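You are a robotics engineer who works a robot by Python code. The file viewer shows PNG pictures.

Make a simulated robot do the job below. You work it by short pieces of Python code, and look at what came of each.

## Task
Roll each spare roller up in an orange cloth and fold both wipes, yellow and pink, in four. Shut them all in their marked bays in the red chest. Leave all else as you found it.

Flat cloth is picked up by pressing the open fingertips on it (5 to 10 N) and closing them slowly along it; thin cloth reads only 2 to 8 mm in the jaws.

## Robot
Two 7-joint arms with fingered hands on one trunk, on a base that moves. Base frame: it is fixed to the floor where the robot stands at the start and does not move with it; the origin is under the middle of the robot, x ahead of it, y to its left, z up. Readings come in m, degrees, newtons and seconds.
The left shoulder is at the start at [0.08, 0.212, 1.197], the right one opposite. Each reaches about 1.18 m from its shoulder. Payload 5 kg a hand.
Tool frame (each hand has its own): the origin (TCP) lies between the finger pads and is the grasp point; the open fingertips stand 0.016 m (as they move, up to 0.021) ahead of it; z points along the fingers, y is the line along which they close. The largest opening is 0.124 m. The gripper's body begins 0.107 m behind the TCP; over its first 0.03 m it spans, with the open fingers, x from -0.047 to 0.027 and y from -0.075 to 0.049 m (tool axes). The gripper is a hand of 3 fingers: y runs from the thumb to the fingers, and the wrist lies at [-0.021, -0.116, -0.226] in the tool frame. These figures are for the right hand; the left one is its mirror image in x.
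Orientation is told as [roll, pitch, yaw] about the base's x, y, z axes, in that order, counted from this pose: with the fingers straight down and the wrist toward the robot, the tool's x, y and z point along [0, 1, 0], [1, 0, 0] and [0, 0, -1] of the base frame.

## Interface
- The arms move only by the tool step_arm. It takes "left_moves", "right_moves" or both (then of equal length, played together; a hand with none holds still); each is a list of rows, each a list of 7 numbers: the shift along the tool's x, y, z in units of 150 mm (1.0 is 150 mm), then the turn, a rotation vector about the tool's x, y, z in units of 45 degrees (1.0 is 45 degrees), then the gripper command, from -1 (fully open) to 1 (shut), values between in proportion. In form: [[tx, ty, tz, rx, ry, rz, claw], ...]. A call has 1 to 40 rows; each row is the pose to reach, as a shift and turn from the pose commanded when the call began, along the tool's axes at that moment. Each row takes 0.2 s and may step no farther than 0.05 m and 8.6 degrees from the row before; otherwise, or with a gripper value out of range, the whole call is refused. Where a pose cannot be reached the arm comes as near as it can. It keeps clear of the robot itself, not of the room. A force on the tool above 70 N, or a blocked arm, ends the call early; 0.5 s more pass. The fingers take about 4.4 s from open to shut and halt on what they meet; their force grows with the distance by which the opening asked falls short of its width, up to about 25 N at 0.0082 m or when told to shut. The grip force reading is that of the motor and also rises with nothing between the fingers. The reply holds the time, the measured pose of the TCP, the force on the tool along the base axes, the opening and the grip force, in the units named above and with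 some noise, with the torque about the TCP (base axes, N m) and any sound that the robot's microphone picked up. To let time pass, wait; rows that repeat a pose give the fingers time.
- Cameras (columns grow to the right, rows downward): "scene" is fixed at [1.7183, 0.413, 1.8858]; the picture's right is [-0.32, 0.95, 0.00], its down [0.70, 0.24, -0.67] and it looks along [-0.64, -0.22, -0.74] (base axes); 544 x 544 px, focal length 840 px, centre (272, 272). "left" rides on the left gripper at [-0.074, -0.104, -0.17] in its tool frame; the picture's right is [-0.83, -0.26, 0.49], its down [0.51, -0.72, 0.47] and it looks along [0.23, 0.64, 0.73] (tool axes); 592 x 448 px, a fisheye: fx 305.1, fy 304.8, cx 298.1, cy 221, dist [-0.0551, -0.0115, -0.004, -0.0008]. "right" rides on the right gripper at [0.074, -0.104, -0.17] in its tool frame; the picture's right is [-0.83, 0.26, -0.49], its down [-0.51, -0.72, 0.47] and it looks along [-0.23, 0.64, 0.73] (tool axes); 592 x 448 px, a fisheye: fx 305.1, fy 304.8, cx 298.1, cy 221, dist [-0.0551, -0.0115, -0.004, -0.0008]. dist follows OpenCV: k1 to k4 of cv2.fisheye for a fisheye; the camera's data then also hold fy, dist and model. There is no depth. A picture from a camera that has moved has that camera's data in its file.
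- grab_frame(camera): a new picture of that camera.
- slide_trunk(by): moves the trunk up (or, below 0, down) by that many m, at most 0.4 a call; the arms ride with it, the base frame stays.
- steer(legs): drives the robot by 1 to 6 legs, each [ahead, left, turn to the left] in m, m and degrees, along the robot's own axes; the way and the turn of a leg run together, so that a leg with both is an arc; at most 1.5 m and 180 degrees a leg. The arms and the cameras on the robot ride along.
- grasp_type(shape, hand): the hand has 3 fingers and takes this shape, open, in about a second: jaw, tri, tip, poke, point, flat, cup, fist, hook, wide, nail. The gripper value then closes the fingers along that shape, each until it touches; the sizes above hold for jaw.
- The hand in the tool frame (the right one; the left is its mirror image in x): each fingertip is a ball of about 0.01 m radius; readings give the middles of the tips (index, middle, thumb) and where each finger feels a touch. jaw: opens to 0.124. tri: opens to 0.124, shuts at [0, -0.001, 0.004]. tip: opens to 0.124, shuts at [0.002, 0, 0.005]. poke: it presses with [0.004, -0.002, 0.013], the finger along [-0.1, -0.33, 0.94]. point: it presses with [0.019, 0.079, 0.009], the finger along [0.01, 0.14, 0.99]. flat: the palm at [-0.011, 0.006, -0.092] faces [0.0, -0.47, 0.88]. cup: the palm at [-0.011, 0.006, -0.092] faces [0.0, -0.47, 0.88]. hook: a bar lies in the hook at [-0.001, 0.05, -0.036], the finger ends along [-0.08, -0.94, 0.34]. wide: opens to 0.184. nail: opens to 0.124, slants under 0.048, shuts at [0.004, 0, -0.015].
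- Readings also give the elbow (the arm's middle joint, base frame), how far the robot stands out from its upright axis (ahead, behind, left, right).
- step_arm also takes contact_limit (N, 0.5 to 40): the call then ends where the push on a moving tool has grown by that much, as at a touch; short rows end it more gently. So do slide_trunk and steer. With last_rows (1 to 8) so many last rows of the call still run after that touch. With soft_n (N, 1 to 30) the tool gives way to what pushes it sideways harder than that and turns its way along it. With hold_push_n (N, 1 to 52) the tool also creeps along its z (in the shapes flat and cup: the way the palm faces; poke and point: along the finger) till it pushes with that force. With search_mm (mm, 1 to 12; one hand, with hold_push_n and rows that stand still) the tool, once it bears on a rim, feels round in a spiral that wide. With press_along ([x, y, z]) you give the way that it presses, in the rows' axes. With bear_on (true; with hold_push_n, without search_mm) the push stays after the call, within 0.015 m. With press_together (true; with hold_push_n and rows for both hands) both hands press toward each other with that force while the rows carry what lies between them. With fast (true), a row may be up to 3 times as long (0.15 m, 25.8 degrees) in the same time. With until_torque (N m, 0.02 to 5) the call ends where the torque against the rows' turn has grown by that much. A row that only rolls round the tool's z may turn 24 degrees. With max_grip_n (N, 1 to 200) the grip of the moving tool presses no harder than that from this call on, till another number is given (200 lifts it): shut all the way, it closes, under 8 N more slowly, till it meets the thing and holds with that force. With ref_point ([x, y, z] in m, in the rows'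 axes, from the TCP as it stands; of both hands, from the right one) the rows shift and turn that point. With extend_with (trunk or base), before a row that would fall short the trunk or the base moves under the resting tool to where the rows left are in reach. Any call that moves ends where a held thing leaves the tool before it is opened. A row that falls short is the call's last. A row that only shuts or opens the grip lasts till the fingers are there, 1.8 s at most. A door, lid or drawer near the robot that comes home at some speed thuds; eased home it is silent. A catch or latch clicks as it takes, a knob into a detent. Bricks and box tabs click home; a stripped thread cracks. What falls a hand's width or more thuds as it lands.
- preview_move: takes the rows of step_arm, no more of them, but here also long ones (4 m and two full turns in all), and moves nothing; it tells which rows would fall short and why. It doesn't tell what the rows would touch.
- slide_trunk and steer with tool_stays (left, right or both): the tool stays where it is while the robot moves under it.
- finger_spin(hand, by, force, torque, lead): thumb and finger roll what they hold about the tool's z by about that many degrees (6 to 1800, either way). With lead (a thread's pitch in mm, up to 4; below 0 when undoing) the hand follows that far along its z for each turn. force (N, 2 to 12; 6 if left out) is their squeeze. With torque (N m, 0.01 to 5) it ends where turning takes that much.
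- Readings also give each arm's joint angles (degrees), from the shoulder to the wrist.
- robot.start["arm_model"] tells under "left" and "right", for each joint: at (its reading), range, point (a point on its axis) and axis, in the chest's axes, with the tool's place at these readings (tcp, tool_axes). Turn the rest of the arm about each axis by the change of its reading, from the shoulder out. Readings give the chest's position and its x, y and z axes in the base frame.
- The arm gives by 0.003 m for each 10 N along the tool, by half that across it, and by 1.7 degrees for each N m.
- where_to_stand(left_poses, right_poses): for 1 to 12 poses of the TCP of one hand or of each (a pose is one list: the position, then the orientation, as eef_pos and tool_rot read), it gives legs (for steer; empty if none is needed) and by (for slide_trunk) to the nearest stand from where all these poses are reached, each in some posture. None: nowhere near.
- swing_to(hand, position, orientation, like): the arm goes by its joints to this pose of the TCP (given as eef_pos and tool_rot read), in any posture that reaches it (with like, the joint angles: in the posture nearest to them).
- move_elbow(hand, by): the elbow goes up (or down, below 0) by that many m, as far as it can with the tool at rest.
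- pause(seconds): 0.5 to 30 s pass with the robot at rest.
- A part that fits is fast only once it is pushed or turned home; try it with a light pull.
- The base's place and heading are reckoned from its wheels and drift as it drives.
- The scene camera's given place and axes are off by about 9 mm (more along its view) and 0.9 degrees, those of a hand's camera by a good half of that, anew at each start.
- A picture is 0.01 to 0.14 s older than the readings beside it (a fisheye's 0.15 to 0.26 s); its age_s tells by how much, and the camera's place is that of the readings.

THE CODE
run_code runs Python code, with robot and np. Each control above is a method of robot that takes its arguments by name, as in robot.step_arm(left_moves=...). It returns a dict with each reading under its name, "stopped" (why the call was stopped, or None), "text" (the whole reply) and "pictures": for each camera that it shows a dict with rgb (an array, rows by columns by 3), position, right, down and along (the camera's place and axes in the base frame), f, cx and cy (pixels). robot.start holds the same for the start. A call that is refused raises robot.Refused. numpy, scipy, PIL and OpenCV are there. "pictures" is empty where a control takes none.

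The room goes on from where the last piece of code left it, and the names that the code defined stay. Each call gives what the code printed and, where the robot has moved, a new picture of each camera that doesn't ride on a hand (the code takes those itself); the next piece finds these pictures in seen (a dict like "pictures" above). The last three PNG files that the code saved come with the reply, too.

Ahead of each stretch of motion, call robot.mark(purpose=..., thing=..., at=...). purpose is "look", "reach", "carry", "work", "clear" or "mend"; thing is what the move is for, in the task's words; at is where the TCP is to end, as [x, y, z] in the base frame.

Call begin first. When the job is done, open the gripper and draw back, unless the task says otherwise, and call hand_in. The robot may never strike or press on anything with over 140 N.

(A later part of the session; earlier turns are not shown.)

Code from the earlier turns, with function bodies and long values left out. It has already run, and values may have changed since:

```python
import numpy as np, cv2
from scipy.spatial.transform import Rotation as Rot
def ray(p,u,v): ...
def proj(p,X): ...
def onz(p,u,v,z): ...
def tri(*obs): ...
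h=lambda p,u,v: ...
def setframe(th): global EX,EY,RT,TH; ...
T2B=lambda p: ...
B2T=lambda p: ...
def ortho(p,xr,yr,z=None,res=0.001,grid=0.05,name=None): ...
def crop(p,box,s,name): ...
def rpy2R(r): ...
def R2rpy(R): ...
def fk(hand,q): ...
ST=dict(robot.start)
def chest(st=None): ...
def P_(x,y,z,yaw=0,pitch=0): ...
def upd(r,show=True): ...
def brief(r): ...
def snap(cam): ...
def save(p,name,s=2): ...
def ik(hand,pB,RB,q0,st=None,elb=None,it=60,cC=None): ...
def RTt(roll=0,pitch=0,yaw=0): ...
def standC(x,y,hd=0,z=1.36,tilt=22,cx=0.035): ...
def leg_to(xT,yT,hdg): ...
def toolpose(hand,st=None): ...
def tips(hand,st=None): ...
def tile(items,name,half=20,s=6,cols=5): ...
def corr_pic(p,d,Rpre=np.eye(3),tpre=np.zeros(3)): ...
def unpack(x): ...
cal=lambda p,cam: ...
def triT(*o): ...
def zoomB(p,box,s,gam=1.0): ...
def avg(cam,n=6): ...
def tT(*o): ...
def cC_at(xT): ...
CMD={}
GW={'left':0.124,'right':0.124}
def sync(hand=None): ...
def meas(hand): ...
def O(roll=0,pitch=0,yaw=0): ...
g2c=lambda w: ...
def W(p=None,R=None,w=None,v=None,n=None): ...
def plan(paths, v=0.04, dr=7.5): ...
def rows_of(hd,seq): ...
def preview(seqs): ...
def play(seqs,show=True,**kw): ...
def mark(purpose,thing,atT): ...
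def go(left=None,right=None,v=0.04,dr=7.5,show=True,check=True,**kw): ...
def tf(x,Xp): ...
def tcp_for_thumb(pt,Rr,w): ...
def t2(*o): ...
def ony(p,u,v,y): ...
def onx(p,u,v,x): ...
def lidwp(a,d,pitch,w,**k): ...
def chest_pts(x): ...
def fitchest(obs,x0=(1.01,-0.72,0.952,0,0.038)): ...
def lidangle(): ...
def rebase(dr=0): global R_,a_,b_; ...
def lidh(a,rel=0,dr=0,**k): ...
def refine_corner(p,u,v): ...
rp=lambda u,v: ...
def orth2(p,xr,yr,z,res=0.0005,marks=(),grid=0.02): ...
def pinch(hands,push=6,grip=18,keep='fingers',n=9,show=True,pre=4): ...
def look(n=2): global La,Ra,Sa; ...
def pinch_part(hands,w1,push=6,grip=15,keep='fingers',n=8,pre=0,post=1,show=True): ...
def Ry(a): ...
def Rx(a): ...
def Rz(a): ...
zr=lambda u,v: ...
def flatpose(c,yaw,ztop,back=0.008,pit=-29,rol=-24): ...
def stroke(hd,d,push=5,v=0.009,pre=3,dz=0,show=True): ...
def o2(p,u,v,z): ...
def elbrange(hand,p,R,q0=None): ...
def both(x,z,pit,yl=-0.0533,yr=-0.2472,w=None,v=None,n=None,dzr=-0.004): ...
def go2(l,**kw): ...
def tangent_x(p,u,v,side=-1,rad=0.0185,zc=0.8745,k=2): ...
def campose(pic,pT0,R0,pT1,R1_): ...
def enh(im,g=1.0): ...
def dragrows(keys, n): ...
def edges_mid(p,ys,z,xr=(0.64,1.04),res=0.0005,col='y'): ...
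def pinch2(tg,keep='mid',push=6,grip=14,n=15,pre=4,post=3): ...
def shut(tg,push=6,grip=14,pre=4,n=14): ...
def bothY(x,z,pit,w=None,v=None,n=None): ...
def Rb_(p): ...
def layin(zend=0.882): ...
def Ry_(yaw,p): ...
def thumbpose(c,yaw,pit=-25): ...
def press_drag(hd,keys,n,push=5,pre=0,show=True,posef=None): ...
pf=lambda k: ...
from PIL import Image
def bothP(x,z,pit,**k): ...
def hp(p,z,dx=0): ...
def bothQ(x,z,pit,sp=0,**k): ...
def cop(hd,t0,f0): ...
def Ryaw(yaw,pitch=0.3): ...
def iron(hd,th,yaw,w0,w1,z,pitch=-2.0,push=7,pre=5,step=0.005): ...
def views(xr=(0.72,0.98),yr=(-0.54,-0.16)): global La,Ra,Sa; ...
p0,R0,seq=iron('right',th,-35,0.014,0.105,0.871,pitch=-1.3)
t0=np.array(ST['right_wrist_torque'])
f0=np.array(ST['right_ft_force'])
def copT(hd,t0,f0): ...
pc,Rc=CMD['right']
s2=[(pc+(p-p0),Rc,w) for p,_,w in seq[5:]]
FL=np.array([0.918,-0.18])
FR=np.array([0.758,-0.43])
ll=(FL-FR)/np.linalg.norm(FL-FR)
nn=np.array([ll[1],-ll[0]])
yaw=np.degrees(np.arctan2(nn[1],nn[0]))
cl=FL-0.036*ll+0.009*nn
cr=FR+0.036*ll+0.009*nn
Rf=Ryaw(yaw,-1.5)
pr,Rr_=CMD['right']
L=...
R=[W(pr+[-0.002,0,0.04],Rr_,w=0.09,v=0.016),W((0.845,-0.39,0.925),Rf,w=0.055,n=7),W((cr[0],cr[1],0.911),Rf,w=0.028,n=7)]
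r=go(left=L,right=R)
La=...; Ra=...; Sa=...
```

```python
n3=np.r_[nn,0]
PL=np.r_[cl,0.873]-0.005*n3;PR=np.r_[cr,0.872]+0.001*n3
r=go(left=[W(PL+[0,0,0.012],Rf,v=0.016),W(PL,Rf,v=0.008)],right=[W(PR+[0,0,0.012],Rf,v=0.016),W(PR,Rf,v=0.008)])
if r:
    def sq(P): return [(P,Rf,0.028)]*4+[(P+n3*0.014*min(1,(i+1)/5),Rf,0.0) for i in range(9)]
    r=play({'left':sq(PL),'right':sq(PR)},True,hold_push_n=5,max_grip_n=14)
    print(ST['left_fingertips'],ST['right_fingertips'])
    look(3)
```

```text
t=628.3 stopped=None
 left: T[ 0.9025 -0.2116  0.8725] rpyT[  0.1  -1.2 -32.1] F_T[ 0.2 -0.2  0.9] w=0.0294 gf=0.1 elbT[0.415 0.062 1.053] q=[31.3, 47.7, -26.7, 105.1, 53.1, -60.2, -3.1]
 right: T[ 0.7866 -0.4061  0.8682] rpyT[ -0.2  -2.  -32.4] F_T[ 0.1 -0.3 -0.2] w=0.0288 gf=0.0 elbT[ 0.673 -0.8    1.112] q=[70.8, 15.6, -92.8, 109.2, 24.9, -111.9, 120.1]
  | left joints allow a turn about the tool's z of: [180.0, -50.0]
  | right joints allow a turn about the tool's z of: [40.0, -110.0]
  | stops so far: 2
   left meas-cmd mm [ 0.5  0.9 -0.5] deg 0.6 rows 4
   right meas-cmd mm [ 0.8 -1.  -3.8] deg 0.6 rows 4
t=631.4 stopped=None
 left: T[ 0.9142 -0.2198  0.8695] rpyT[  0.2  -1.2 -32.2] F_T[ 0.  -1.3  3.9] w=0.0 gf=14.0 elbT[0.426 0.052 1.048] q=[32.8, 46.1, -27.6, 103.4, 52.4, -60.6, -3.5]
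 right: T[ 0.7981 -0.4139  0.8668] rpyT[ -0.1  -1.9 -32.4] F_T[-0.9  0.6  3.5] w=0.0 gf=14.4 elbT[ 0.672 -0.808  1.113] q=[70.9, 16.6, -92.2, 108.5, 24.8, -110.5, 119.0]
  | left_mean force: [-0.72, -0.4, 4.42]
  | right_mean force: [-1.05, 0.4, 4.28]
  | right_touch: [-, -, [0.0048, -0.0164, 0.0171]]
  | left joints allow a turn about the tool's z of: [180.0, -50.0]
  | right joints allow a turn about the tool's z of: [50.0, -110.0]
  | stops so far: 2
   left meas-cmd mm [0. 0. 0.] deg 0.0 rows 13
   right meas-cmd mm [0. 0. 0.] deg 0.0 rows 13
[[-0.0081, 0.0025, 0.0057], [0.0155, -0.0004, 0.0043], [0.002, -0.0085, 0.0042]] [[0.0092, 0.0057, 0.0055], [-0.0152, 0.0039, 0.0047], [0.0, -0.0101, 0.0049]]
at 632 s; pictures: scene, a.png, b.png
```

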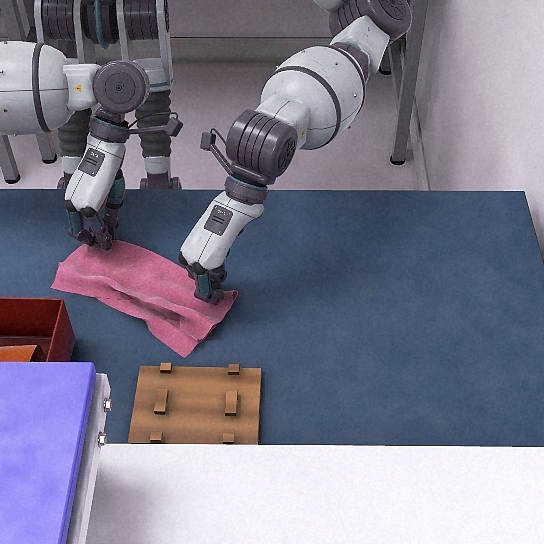

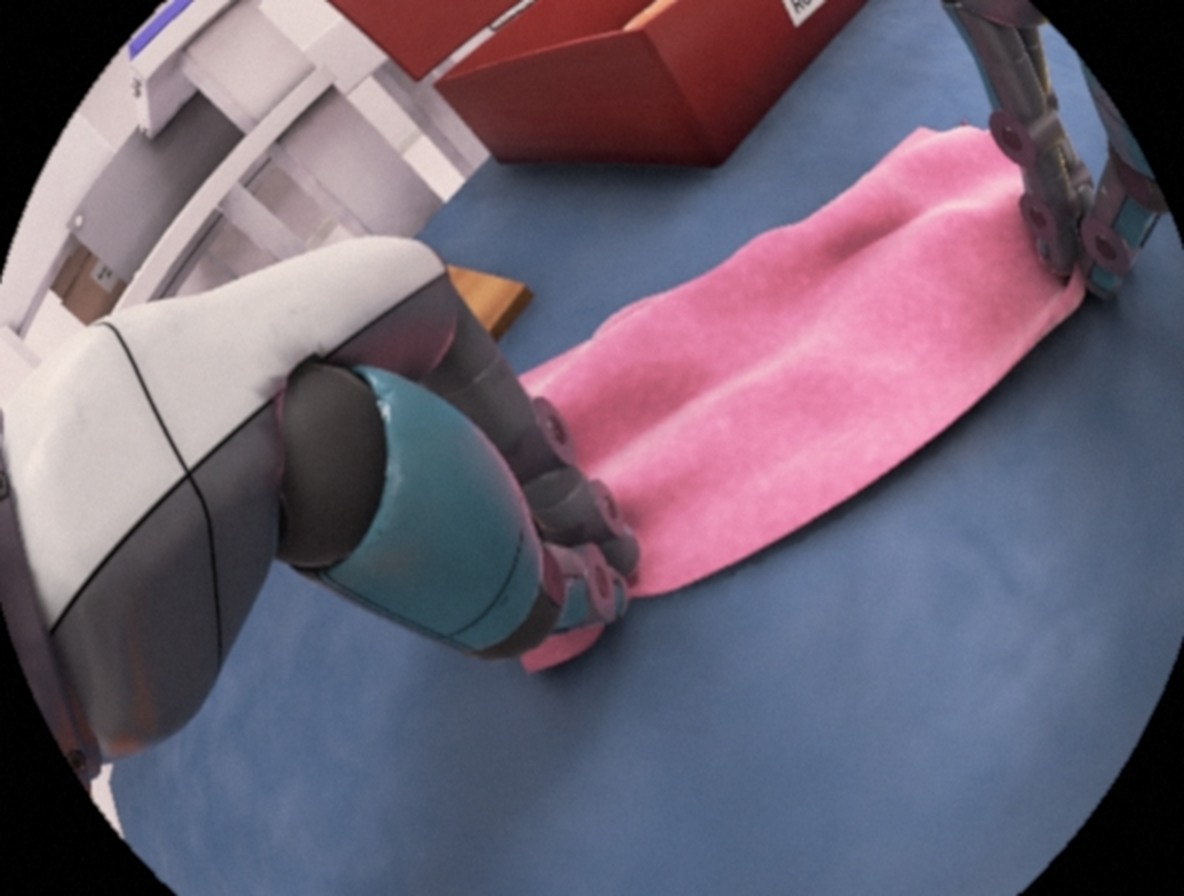

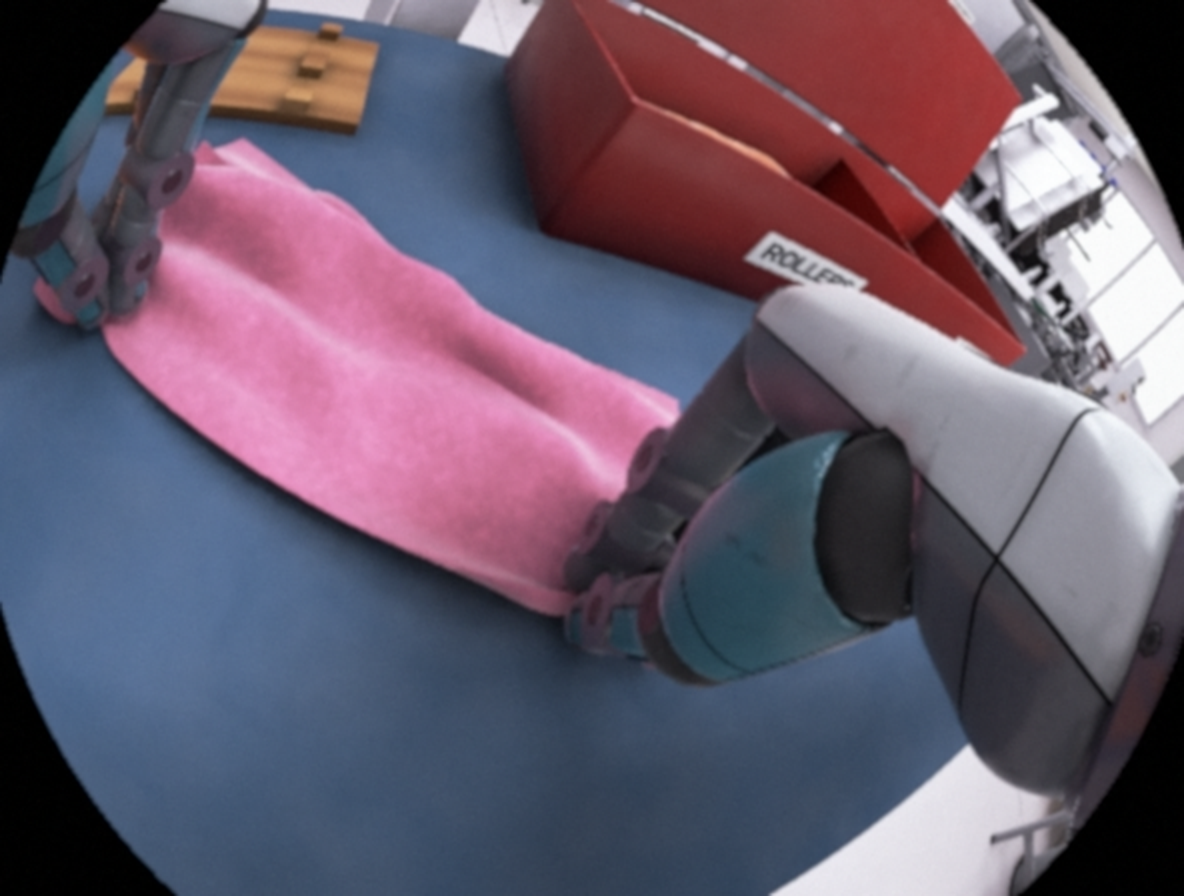

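```python
sync()
pl,Rl=CMD['left'];pr,Rr_=CMD['right']
r=go(left=[W(pl+[0,0,0.012],None,v=0.006),W(pl+[0.0,0,0.026],None,v=0.012)],right=[W(pr+[0,0,0.012],None,v=0.006),W(pr+[0.0,0,0.026],None,v=0.012)],max_grip_n=14)
print(ST['left_fingertips'],ST['right_fingertips'])
look(3)
```

```text
t=632.8 stopped=None
 left: T[ 0.9143 -0.2192  0.8948] rpyT[  0.1  -1.2 -32.2] F_T[0.  0.  0.8] w=0.0 gf=3.1 elbT[0.43  0.058 1.056] q=[34.0, 47.0, -26.9, 105.3, 53.3, -62.8, -2.3]
 right: T[ 0.7984 -0.4132  0.89  ] rpyT[ -0.2  -2.  -32.4] F_T[ 0.4 -0.2 -0.3] w=0.0 gf=14.1 elbT[ 0.677 -0.807  1.12 ] q=[71.7, 16.6, -90.6, 110.1, 25.8, -112.6, 118.2]
  | left joints allow a turn about the tool's z of: [180.0, -60.0]
  | right joints allow a turn about the tool's z of: [40.0, -110.0]
  | stops so far: 2
   left meas-cmd mm [ 0.1  0.6 -0.7] deg 0.1 rows 4
   right meas-cmd mm [ 0.2  0.8 -2.8] deg 0.1 rows 4
[[-0.0087, 0.0042, 0.0051], [0.0151, 0.0032, 0.0037], [0.0018, -0.0092, 0.0036]] [[0.0092, 0.0057, 0.0055], [-0.0152, 0.0039, 0.0047], [-0.0004, -0.0085, 0.0049]]
at 634 s; pictures: scene, a.png, b.png
```

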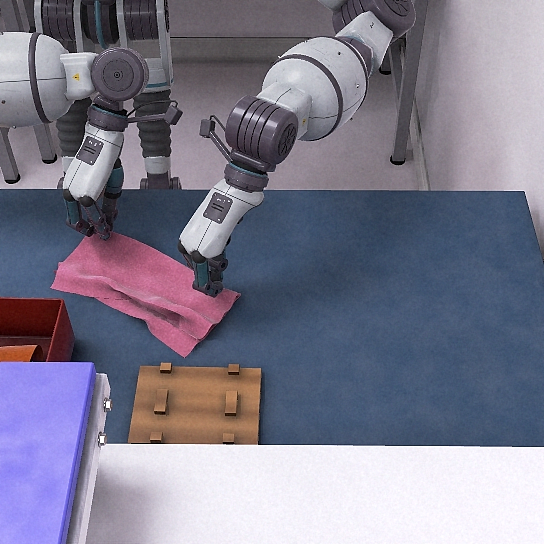

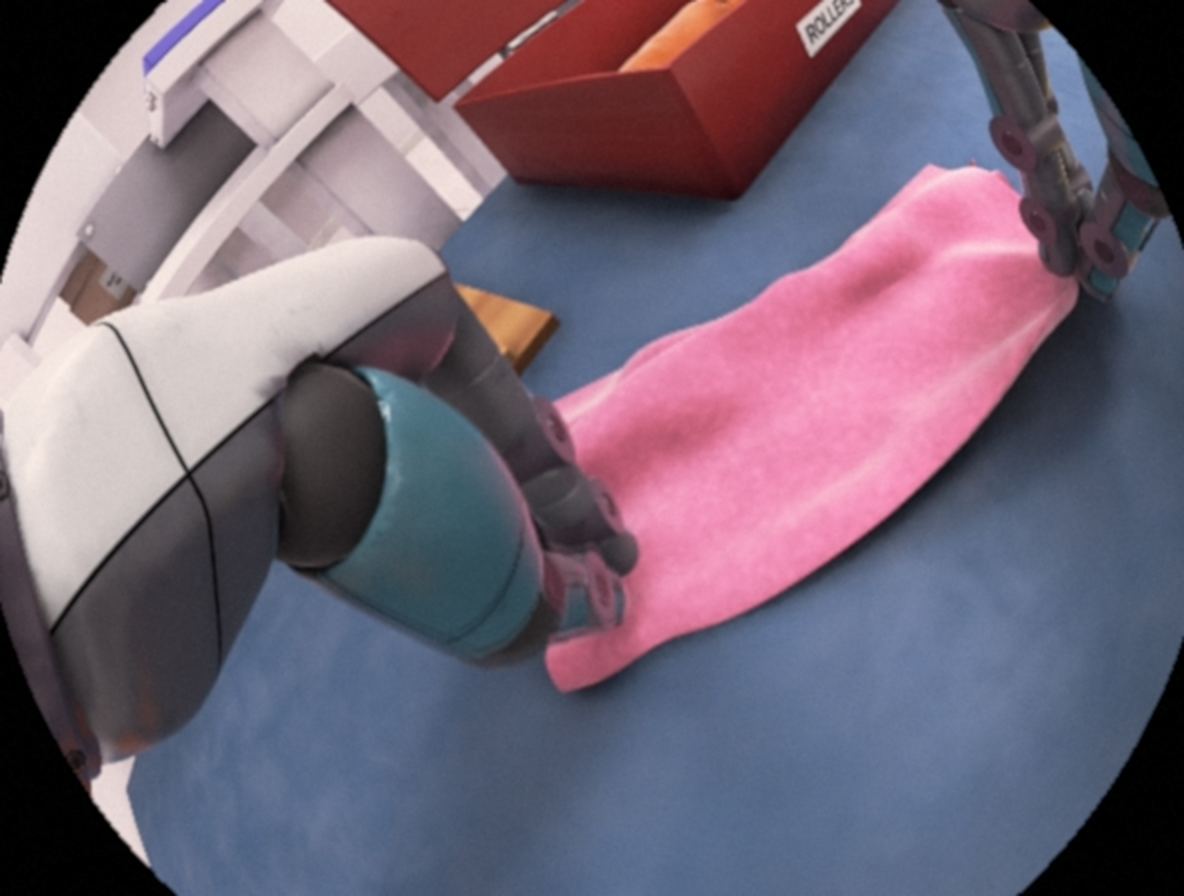

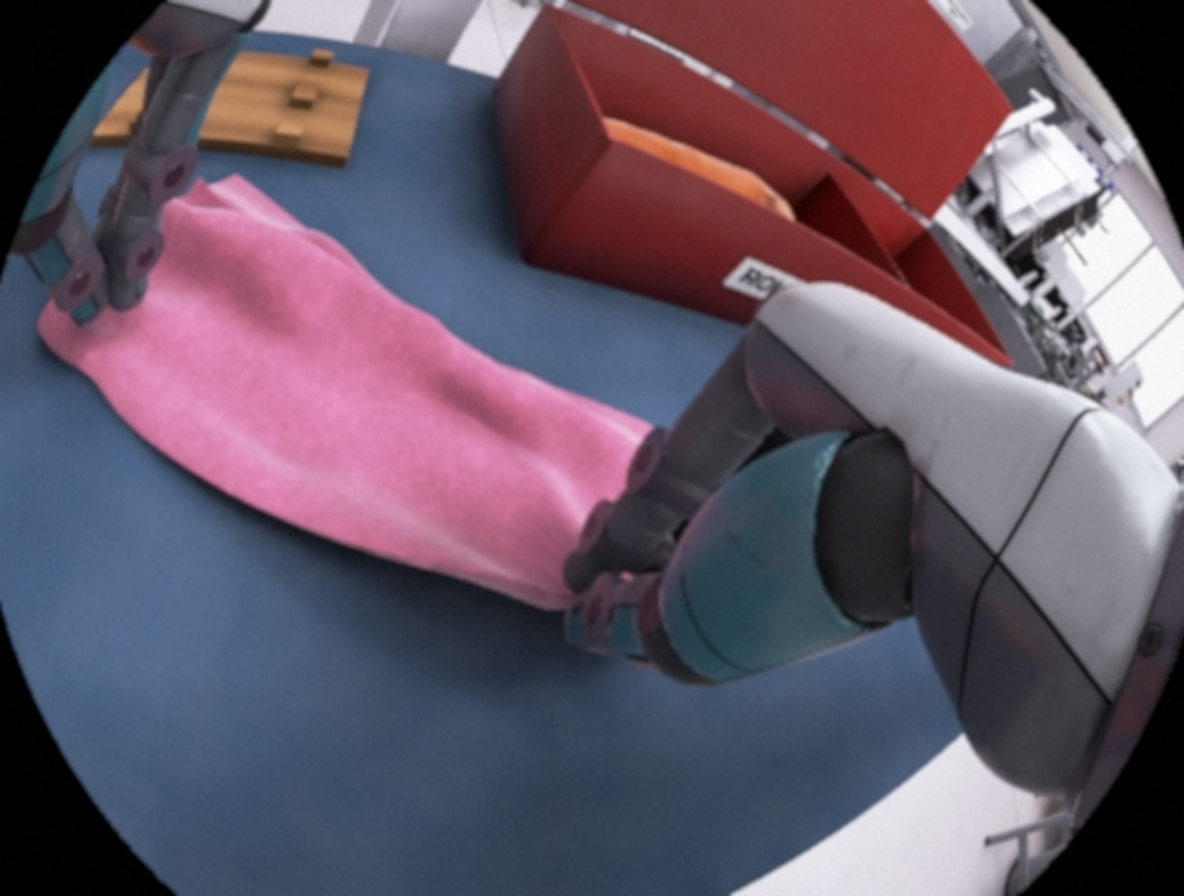

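```python
La=avg('left',8)
Image.fromarray(enh(orth2(La,(0.84,1.0),(-0.32,-0.15),0.861,res=0.0002,grid=0.01))).save('a.png')
```

```text
at 637 s; pictures: a.png
```

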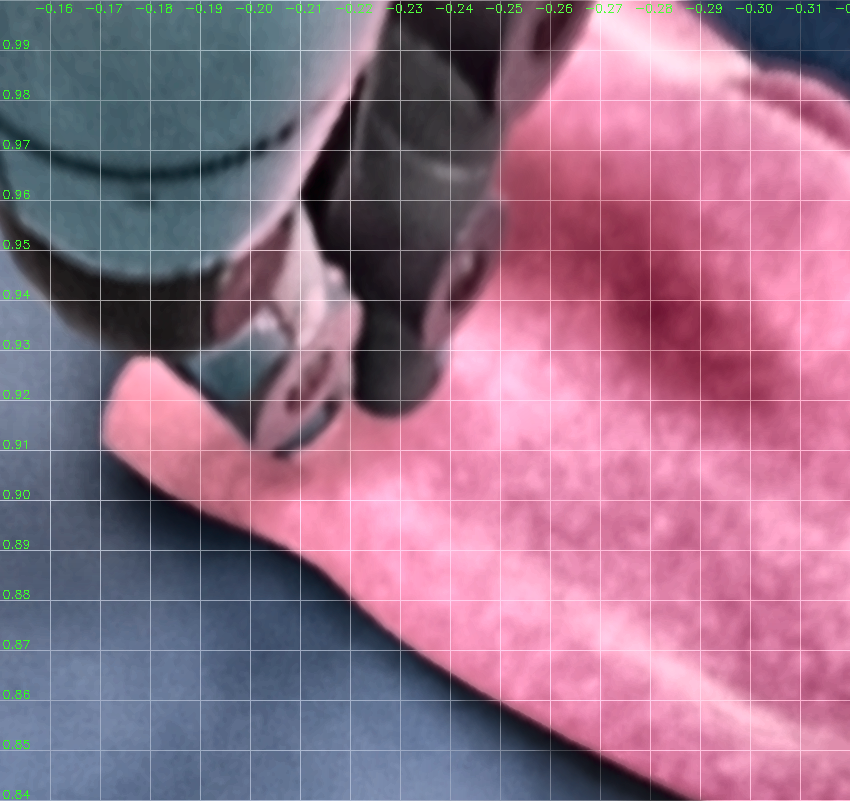

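```python
sync('left');GW['left']=0.004
F_=np.array([0.893,-0.202]);PL=np.r_[F_+0.015*nn,0.873]
RfL=Ryaw(yaw,-1.0)
r=go(left=[W(PL+[0.002,-0.001,0.026],RfL,w=0.04,n=8),W(PL,RfL,w=0.04,v=0.008)])
t0=np.array(ST['left_wrist_torque']);f0=np.array(ST['left_ft_force'])
r=play({'left':[(PL,RfL,0.04)]*5},True,hold_push_n=7)
print(copT('left',t0,f0),ST['left_fingertips'])
look(2)
```

```text
t=639.7 stopped=None
 left: T[ 0.9063 -0.2099  0.8723] rpyT[ -0.3  -1.5 -32.6] F_T[ 0.3 -0.3  0.7] w=0.0381 gf=0.0 elbT[0.417 0.062 1.054] q=[31.6, 47.7, -26.6, 104.2, 54.4, -59.8, -4.4]
 right: T[ 0.7985 -0.4131  0.8898] rpyT[ -0.2  -2.  -32.4] F_T[ 0.1 -0.2 -0.3] w=0.0 gf=14.1 elbT[ 0.677 -0.807  1.12 ] q=[71.7, 16.6, -90.6, 110.1, 25.8, -112.6, 118.2]
  | left joints allow a turn about the tool's z of: [180.0, -50.0]
  | stops so far: 2
   left meas-cmd mm [ 0.7  0.2 -0.7] deg 0.6 rows 12
t=641.1 stopped=None
 left: T[ 0.9063 -0.21    0.8694] rpyT[ -0.2  -1.3 -32.6] F_T[-0.1  0.   6.9] w=0.0399 gf=0.2 elbT[0.417 0.061 1.053] q=[31.6, 47.6, -26.8, 103.9, 54.3, -59.8, -4.5]
 right: T[ 0.7978 -0.4132  0.8895] rpyT[ -0.2  -2.  -32.4] F_T[ 0.2 -0.2 -0.2] w=0.0 gf=13.9 elbT[ 0.677 -0.807  1.12 ] q=[71.6, 16.6, -90.7, 110.0, 25.8, -112.6, 118.2]
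  | left_mean force: [0.17, -0.04, 4.94]
  | left_touch: [-, -, [-0.0053, -0.0354, 0.0157]]
  | right_mean force: [0.21, -0.14, -0.26]
  | left joints allow a turn about the tool's z of: [180.0, -50.0]
  | stops so far: 2
   left meas-cmd mm [0. 0. 0.] deg 0.0 rows 5
(array([ 0. , -0.4, -6.2]), 'cop tool x,y', np.float64(-0.0024), np.float64(-0.0135)) [[-0.0077, 0.0295, 0.0043], [0.0164, 0.0302, 0.005], [-0.0003, -0.0304, 0.0032]]
at 641 s; pictures: scene, a.png, b.png
```

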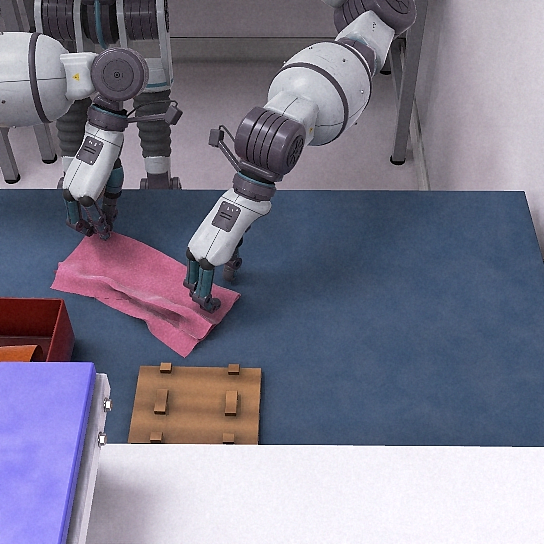

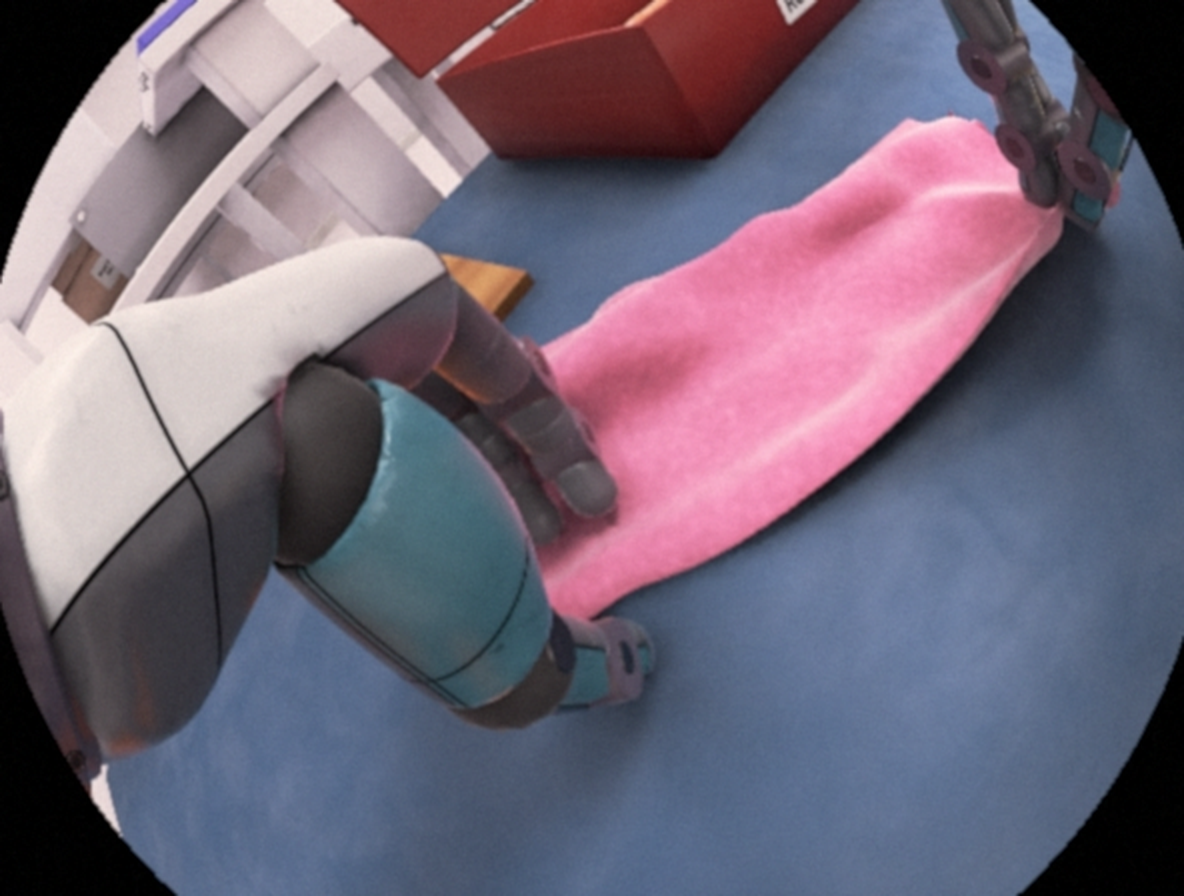

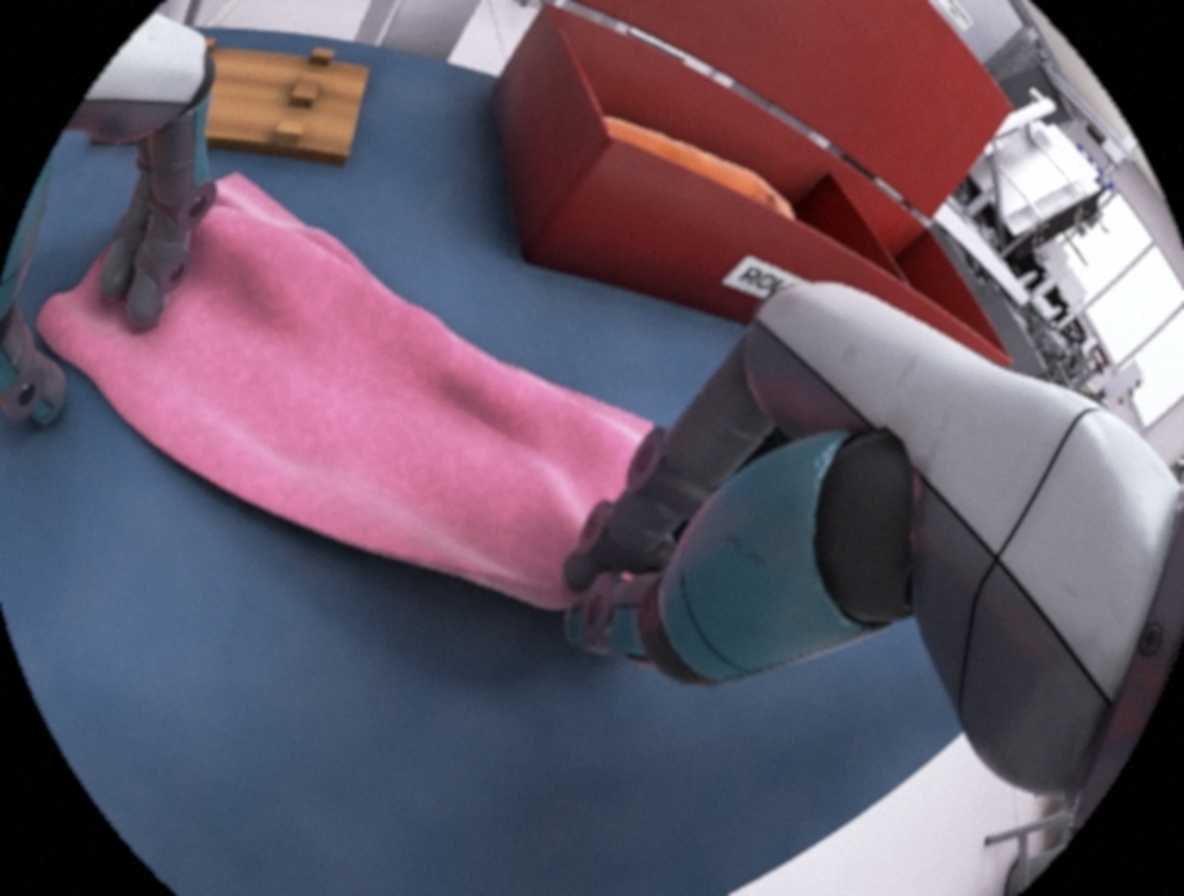

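```python
pc,Rc=CMD['left'];ax=np.r_[ll,0]
def Rp(a): return Rot.from_rotvec(ax*np.radians(a)).as_matrix()@Rc
seq=[(pc,Rp(0.4),0.04)]*2+[(pc+n3*0.017*min(1,(i+1)/7),Rp(0.4+1.2*min(1,(i+1)/7)),0.0) for i in range(11)]
r=play({'left':seq},True,hold_push_n=7,max_grip_n=14)
print(copT('left',t0,f0),ST['left_fingertips'])
look(3)
```

```text
t=643.9 stopped=None
 left: T[ 0.92   -0.2198  0.8698] rpyT[ -0.2   0.2 -32.6] F_T[-0.3 -0.2  6.4] w=0.0 gf=14.3 elbT[0.437 0.049 1.049] q=[34.6, 45.6, -28.4, 101.9, 53.3, -62.3, -4.2]
 right: T[ 0.798  -0.4131  0.8899] rpyT[ -0.1  -2.  -32.4] F_T[ 0.4  0.2 -0.5] w=0.0 gf=14.2 elbT[ 0.677 -0.807  1.12 ] q=[71.7, 16.6, -90.6, 110.1, 25.8, -112.6, 118.2]
  | left_mean force: [0.27, -0.48, 6.8]
  | right_mean force: [0.29, 0.12, -0.31]
  | left joints allow a turn about the tool's z of: [180.0, -50.0]
  | stops so far: 2
   left meas-cmd mm [0. 0. 0.] deg 0.0 rows 13
(array([-0.3, -0.6, -5.7]), 'cop tool x,y', np.float64(0.0064), np.float64(0.0089)) [[-0.0096, 0.0048, 0.0058], [0.0157, 0.0053, 0.0041], [0.0007, -0.0134, 0.0043]]
at 644 s; pictures: scene, a.png, b.png
```

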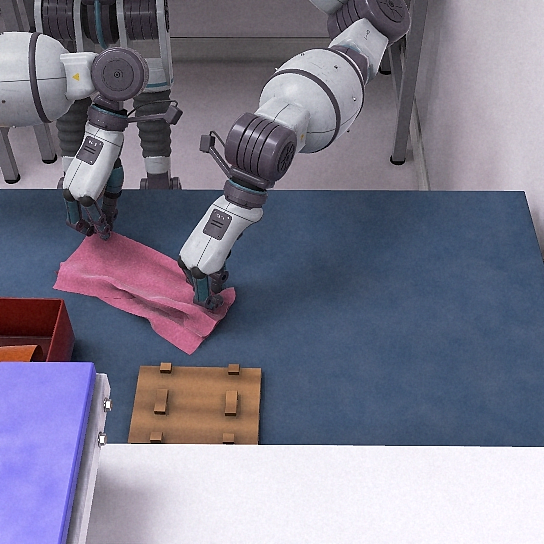

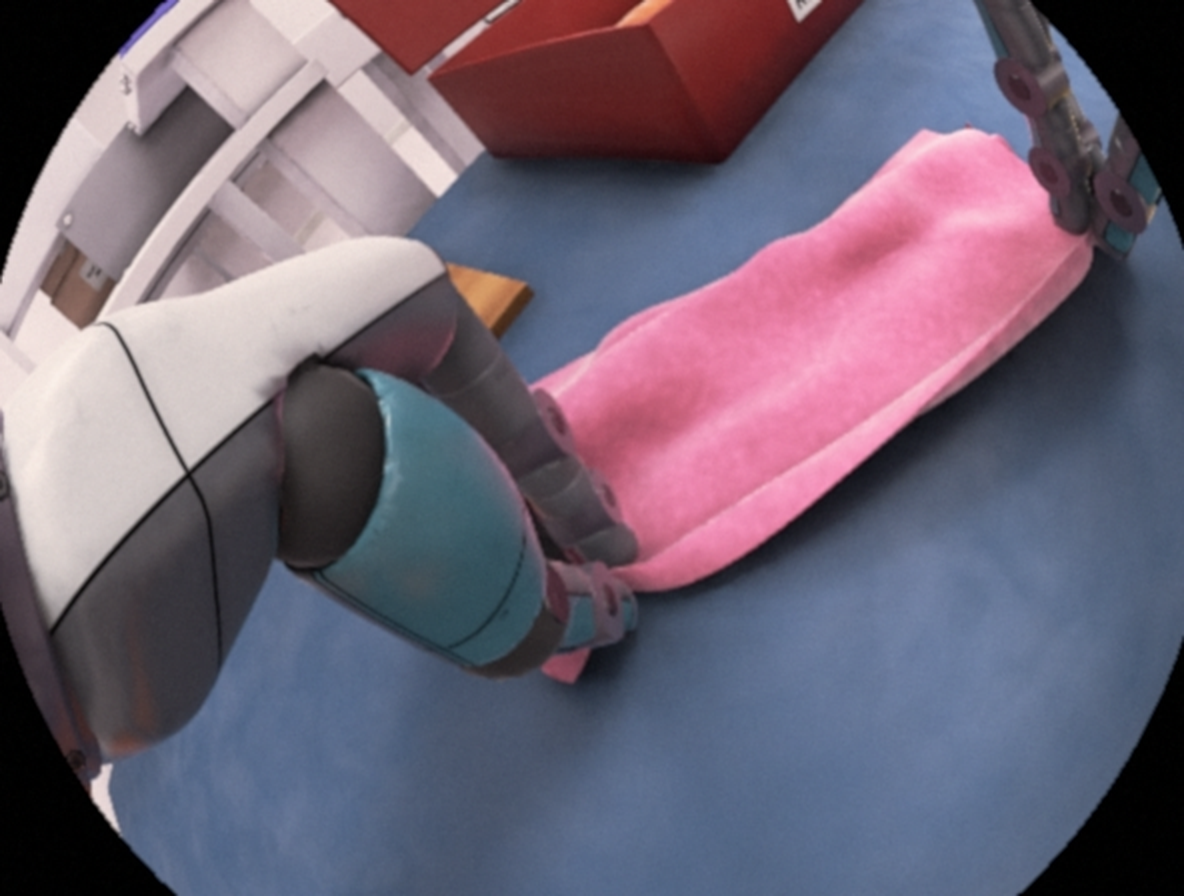

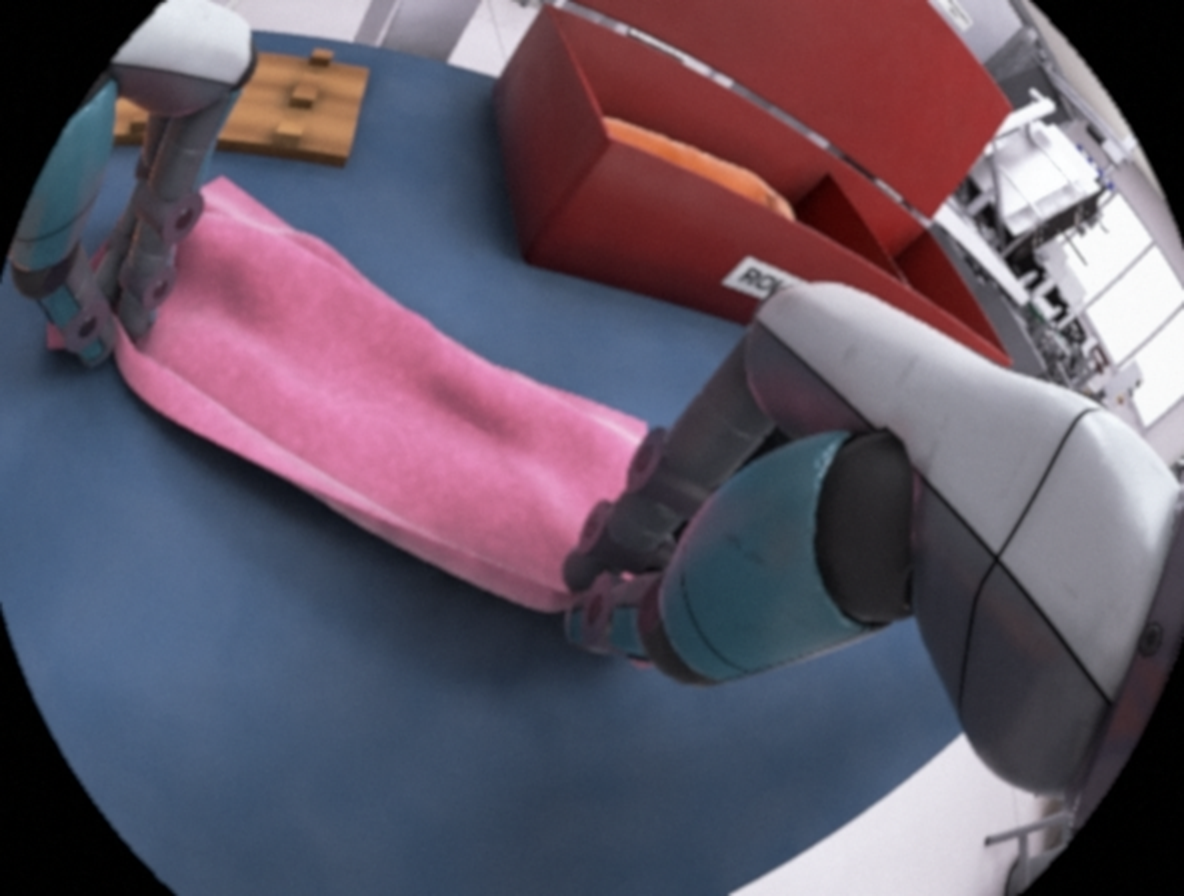

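```python
sync()
pl,Rl=CMD['left'];pr,Rr_=CMD['right']
def pair(c,z,yw,pit,sp=0.229,**k):
    l_=np.array([-np.sin(np.radians(yw)),np.cos(np.radians(yw))])*sp/2
    return W(np.r_[np.array(c)+l_,z],Ryaw(yw,pit),**k),W(np.r_[np.array(c)-l_,z-0.003],Ryaw(yw,pit),**k)
mark('mend','pink wipe',(0.86,-0.31,1.04))
l=[(W(pl+[0,0,0.012],None,v=0.006),W(pr+[0,0,0.002],None)),pair((0.862,-0.316),0.91,-31,-2,v=0.012),pair((0.872,-0.314),0.975,-18,-6,v=0.018),pair((0.875,-0.31),1.04,0,-12,v=0.018)]
r=go2(l,max_grip_n=14)
look(4)
Image.fromarray(enh(zoomB(Sa,(25,150,275,300),5))).save('c.png')
```

```text
t=647.0 stopped=None
 left: T[ 0.8758 -0.1955  1.0365] rpyT[ -0.1 -12.   -0.1] F_T[-0.2 -1.2  0.8] w=0.0 gf=14.1 elbT[0.393 0.07  1.053] q=[27.2, 48.4, -14.7, 127.7, 28.0, -77.6, 37.2]
 right: T[ 0.8749 -0.4249  1.0378] rpyT[  0.1 -12.   -0.4] F_T[ 0.1  0.4 -0.9] w=0.0 gf=13.4 elbT[ 0.701 -0.889  1.244] q=[87.4, 26.7, -91.0, 119.5, 25.8, -92.2, 92.2]
  | left joints allow a turn about the tool's z of: [230.0, -60.0]
  | right joints allow a turn about the tool's z of: [80.0, -260.0]
  | stops so far: 2
   left meas-cmd mm [ 0.8  0.  -3.5] deg 0.2 rows 13
   right meas-cmd mm [-0.1 -0.4  0.8] deg 0.4 rows 13
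at 649 s; pictures: scene, a.png, b.png, c.png
```

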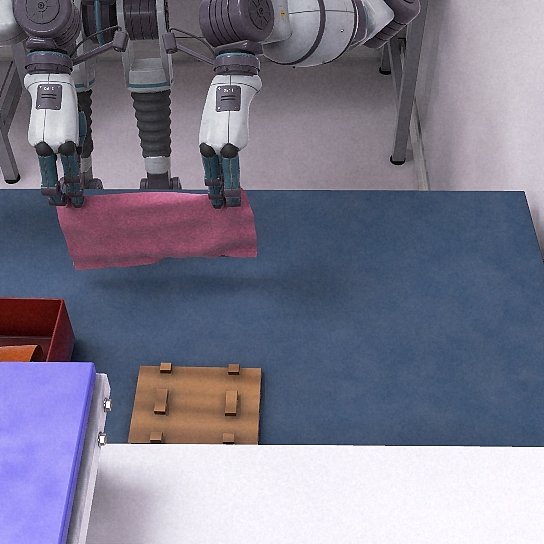

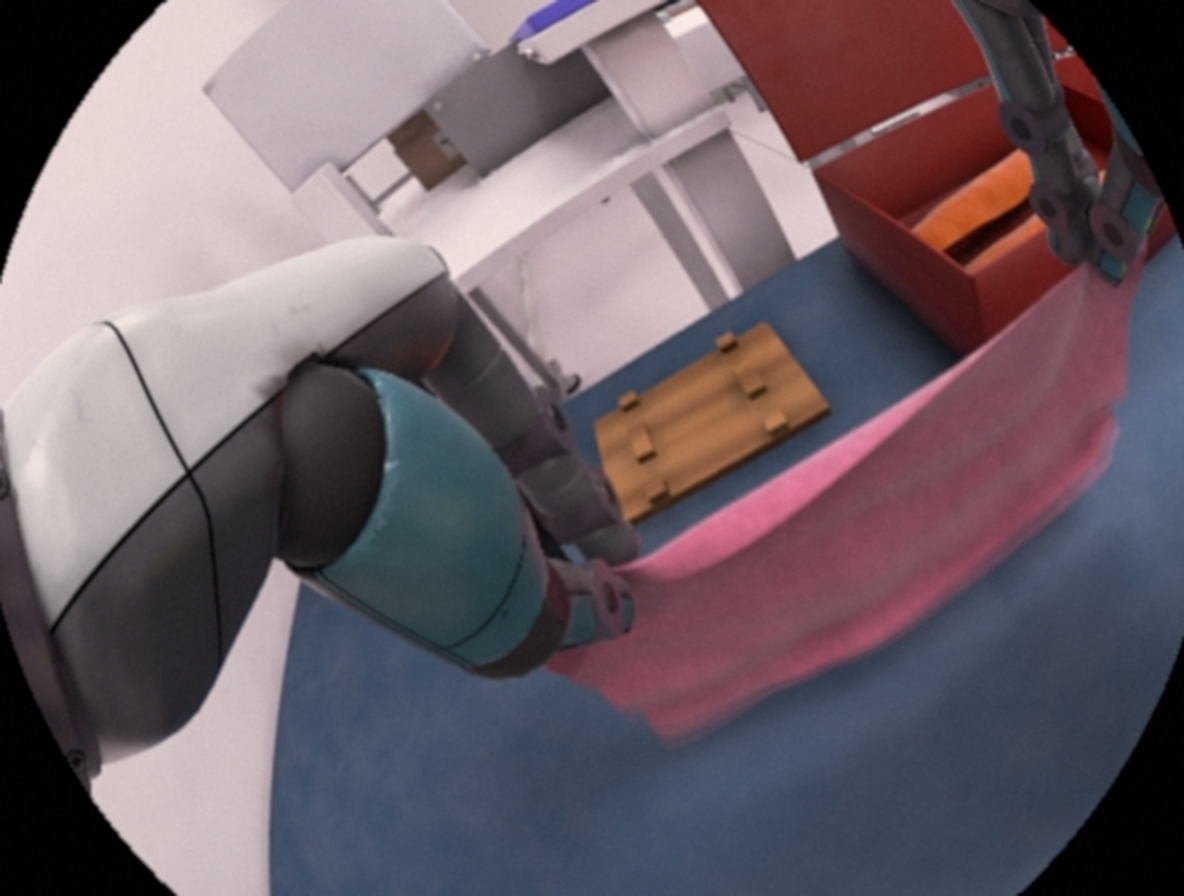

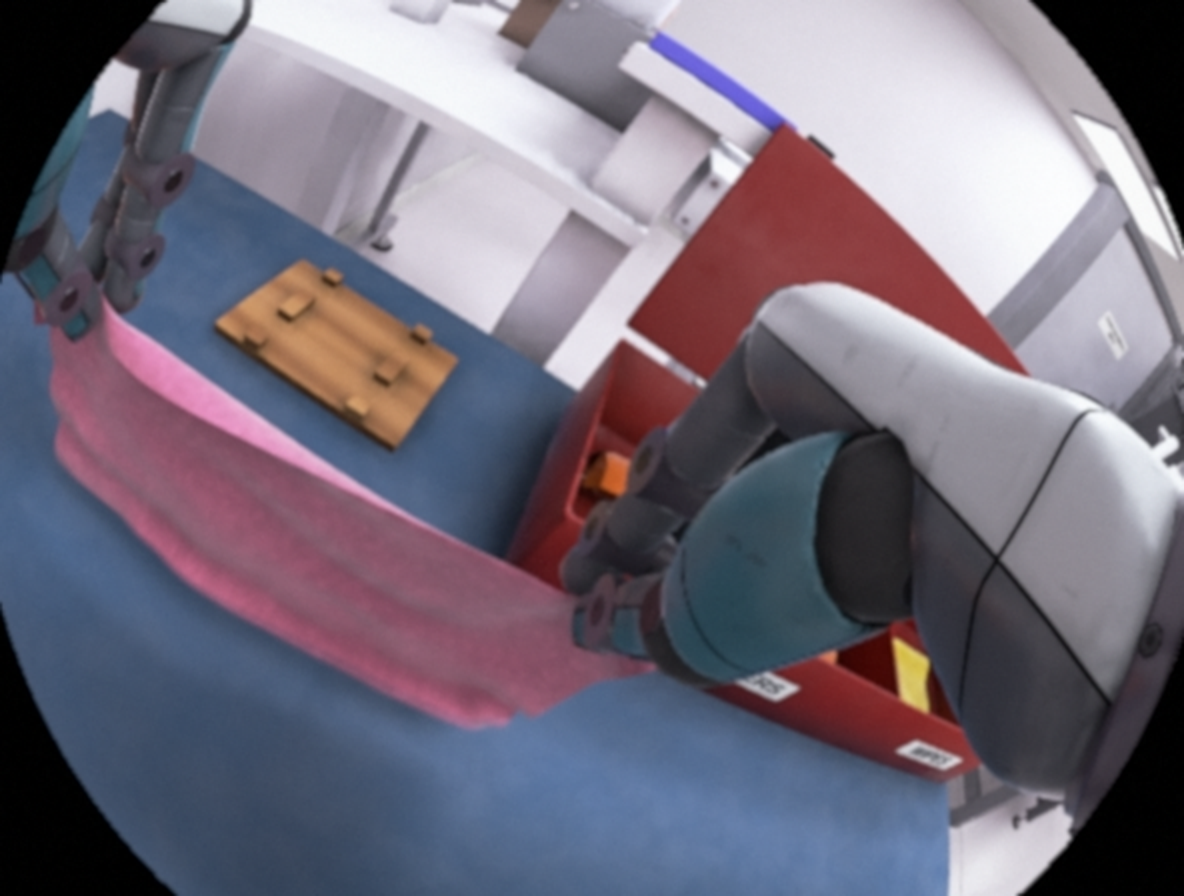

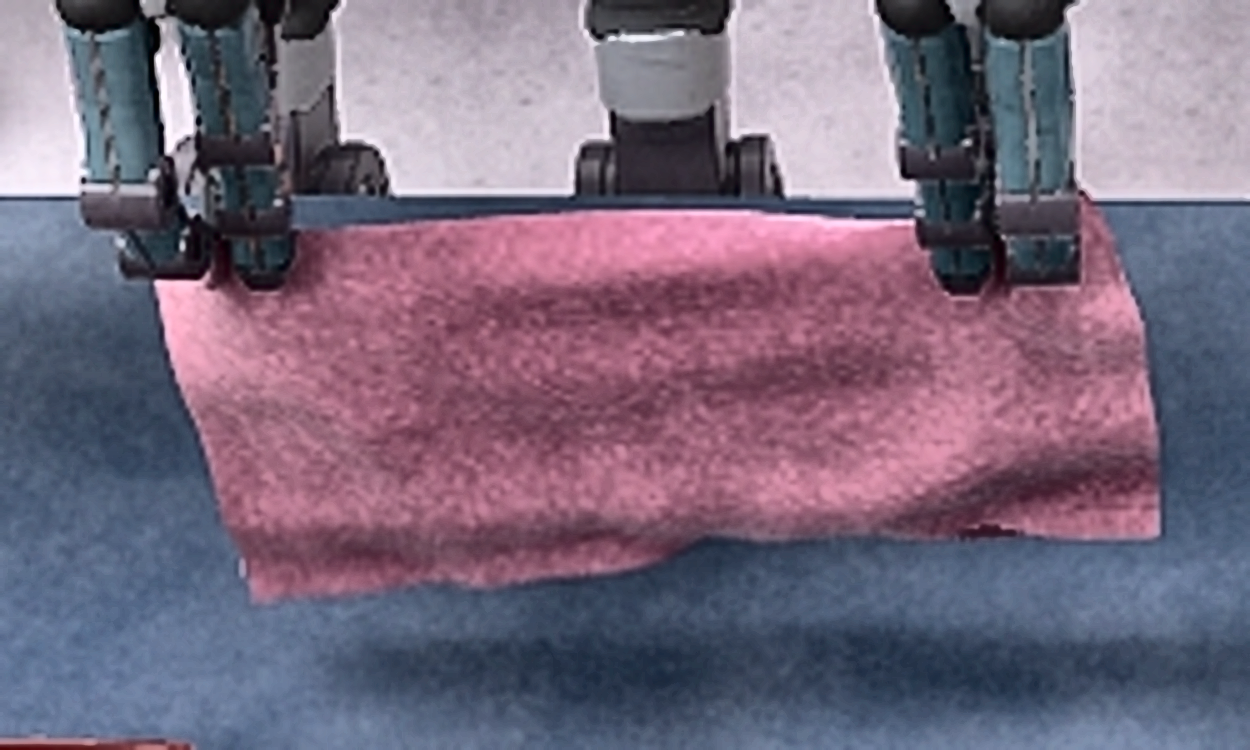

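```python
La=avg('left',8);Ra=avg('right',8);Sa=avg('scene',10)
Image.fromarray(enh(zoomB(La,(260,120,592,400),4))).save('a.png')
Image.fromarray(enh(zoomB(Ra,(0,130,340,400),4))).save('b.png')
Image.fromarray(enh(zoomB(Sa,(25,150,275,300),5))).save('c.png')
```

```text
at 650 s; pictures: a.png, b.png, c.png
```

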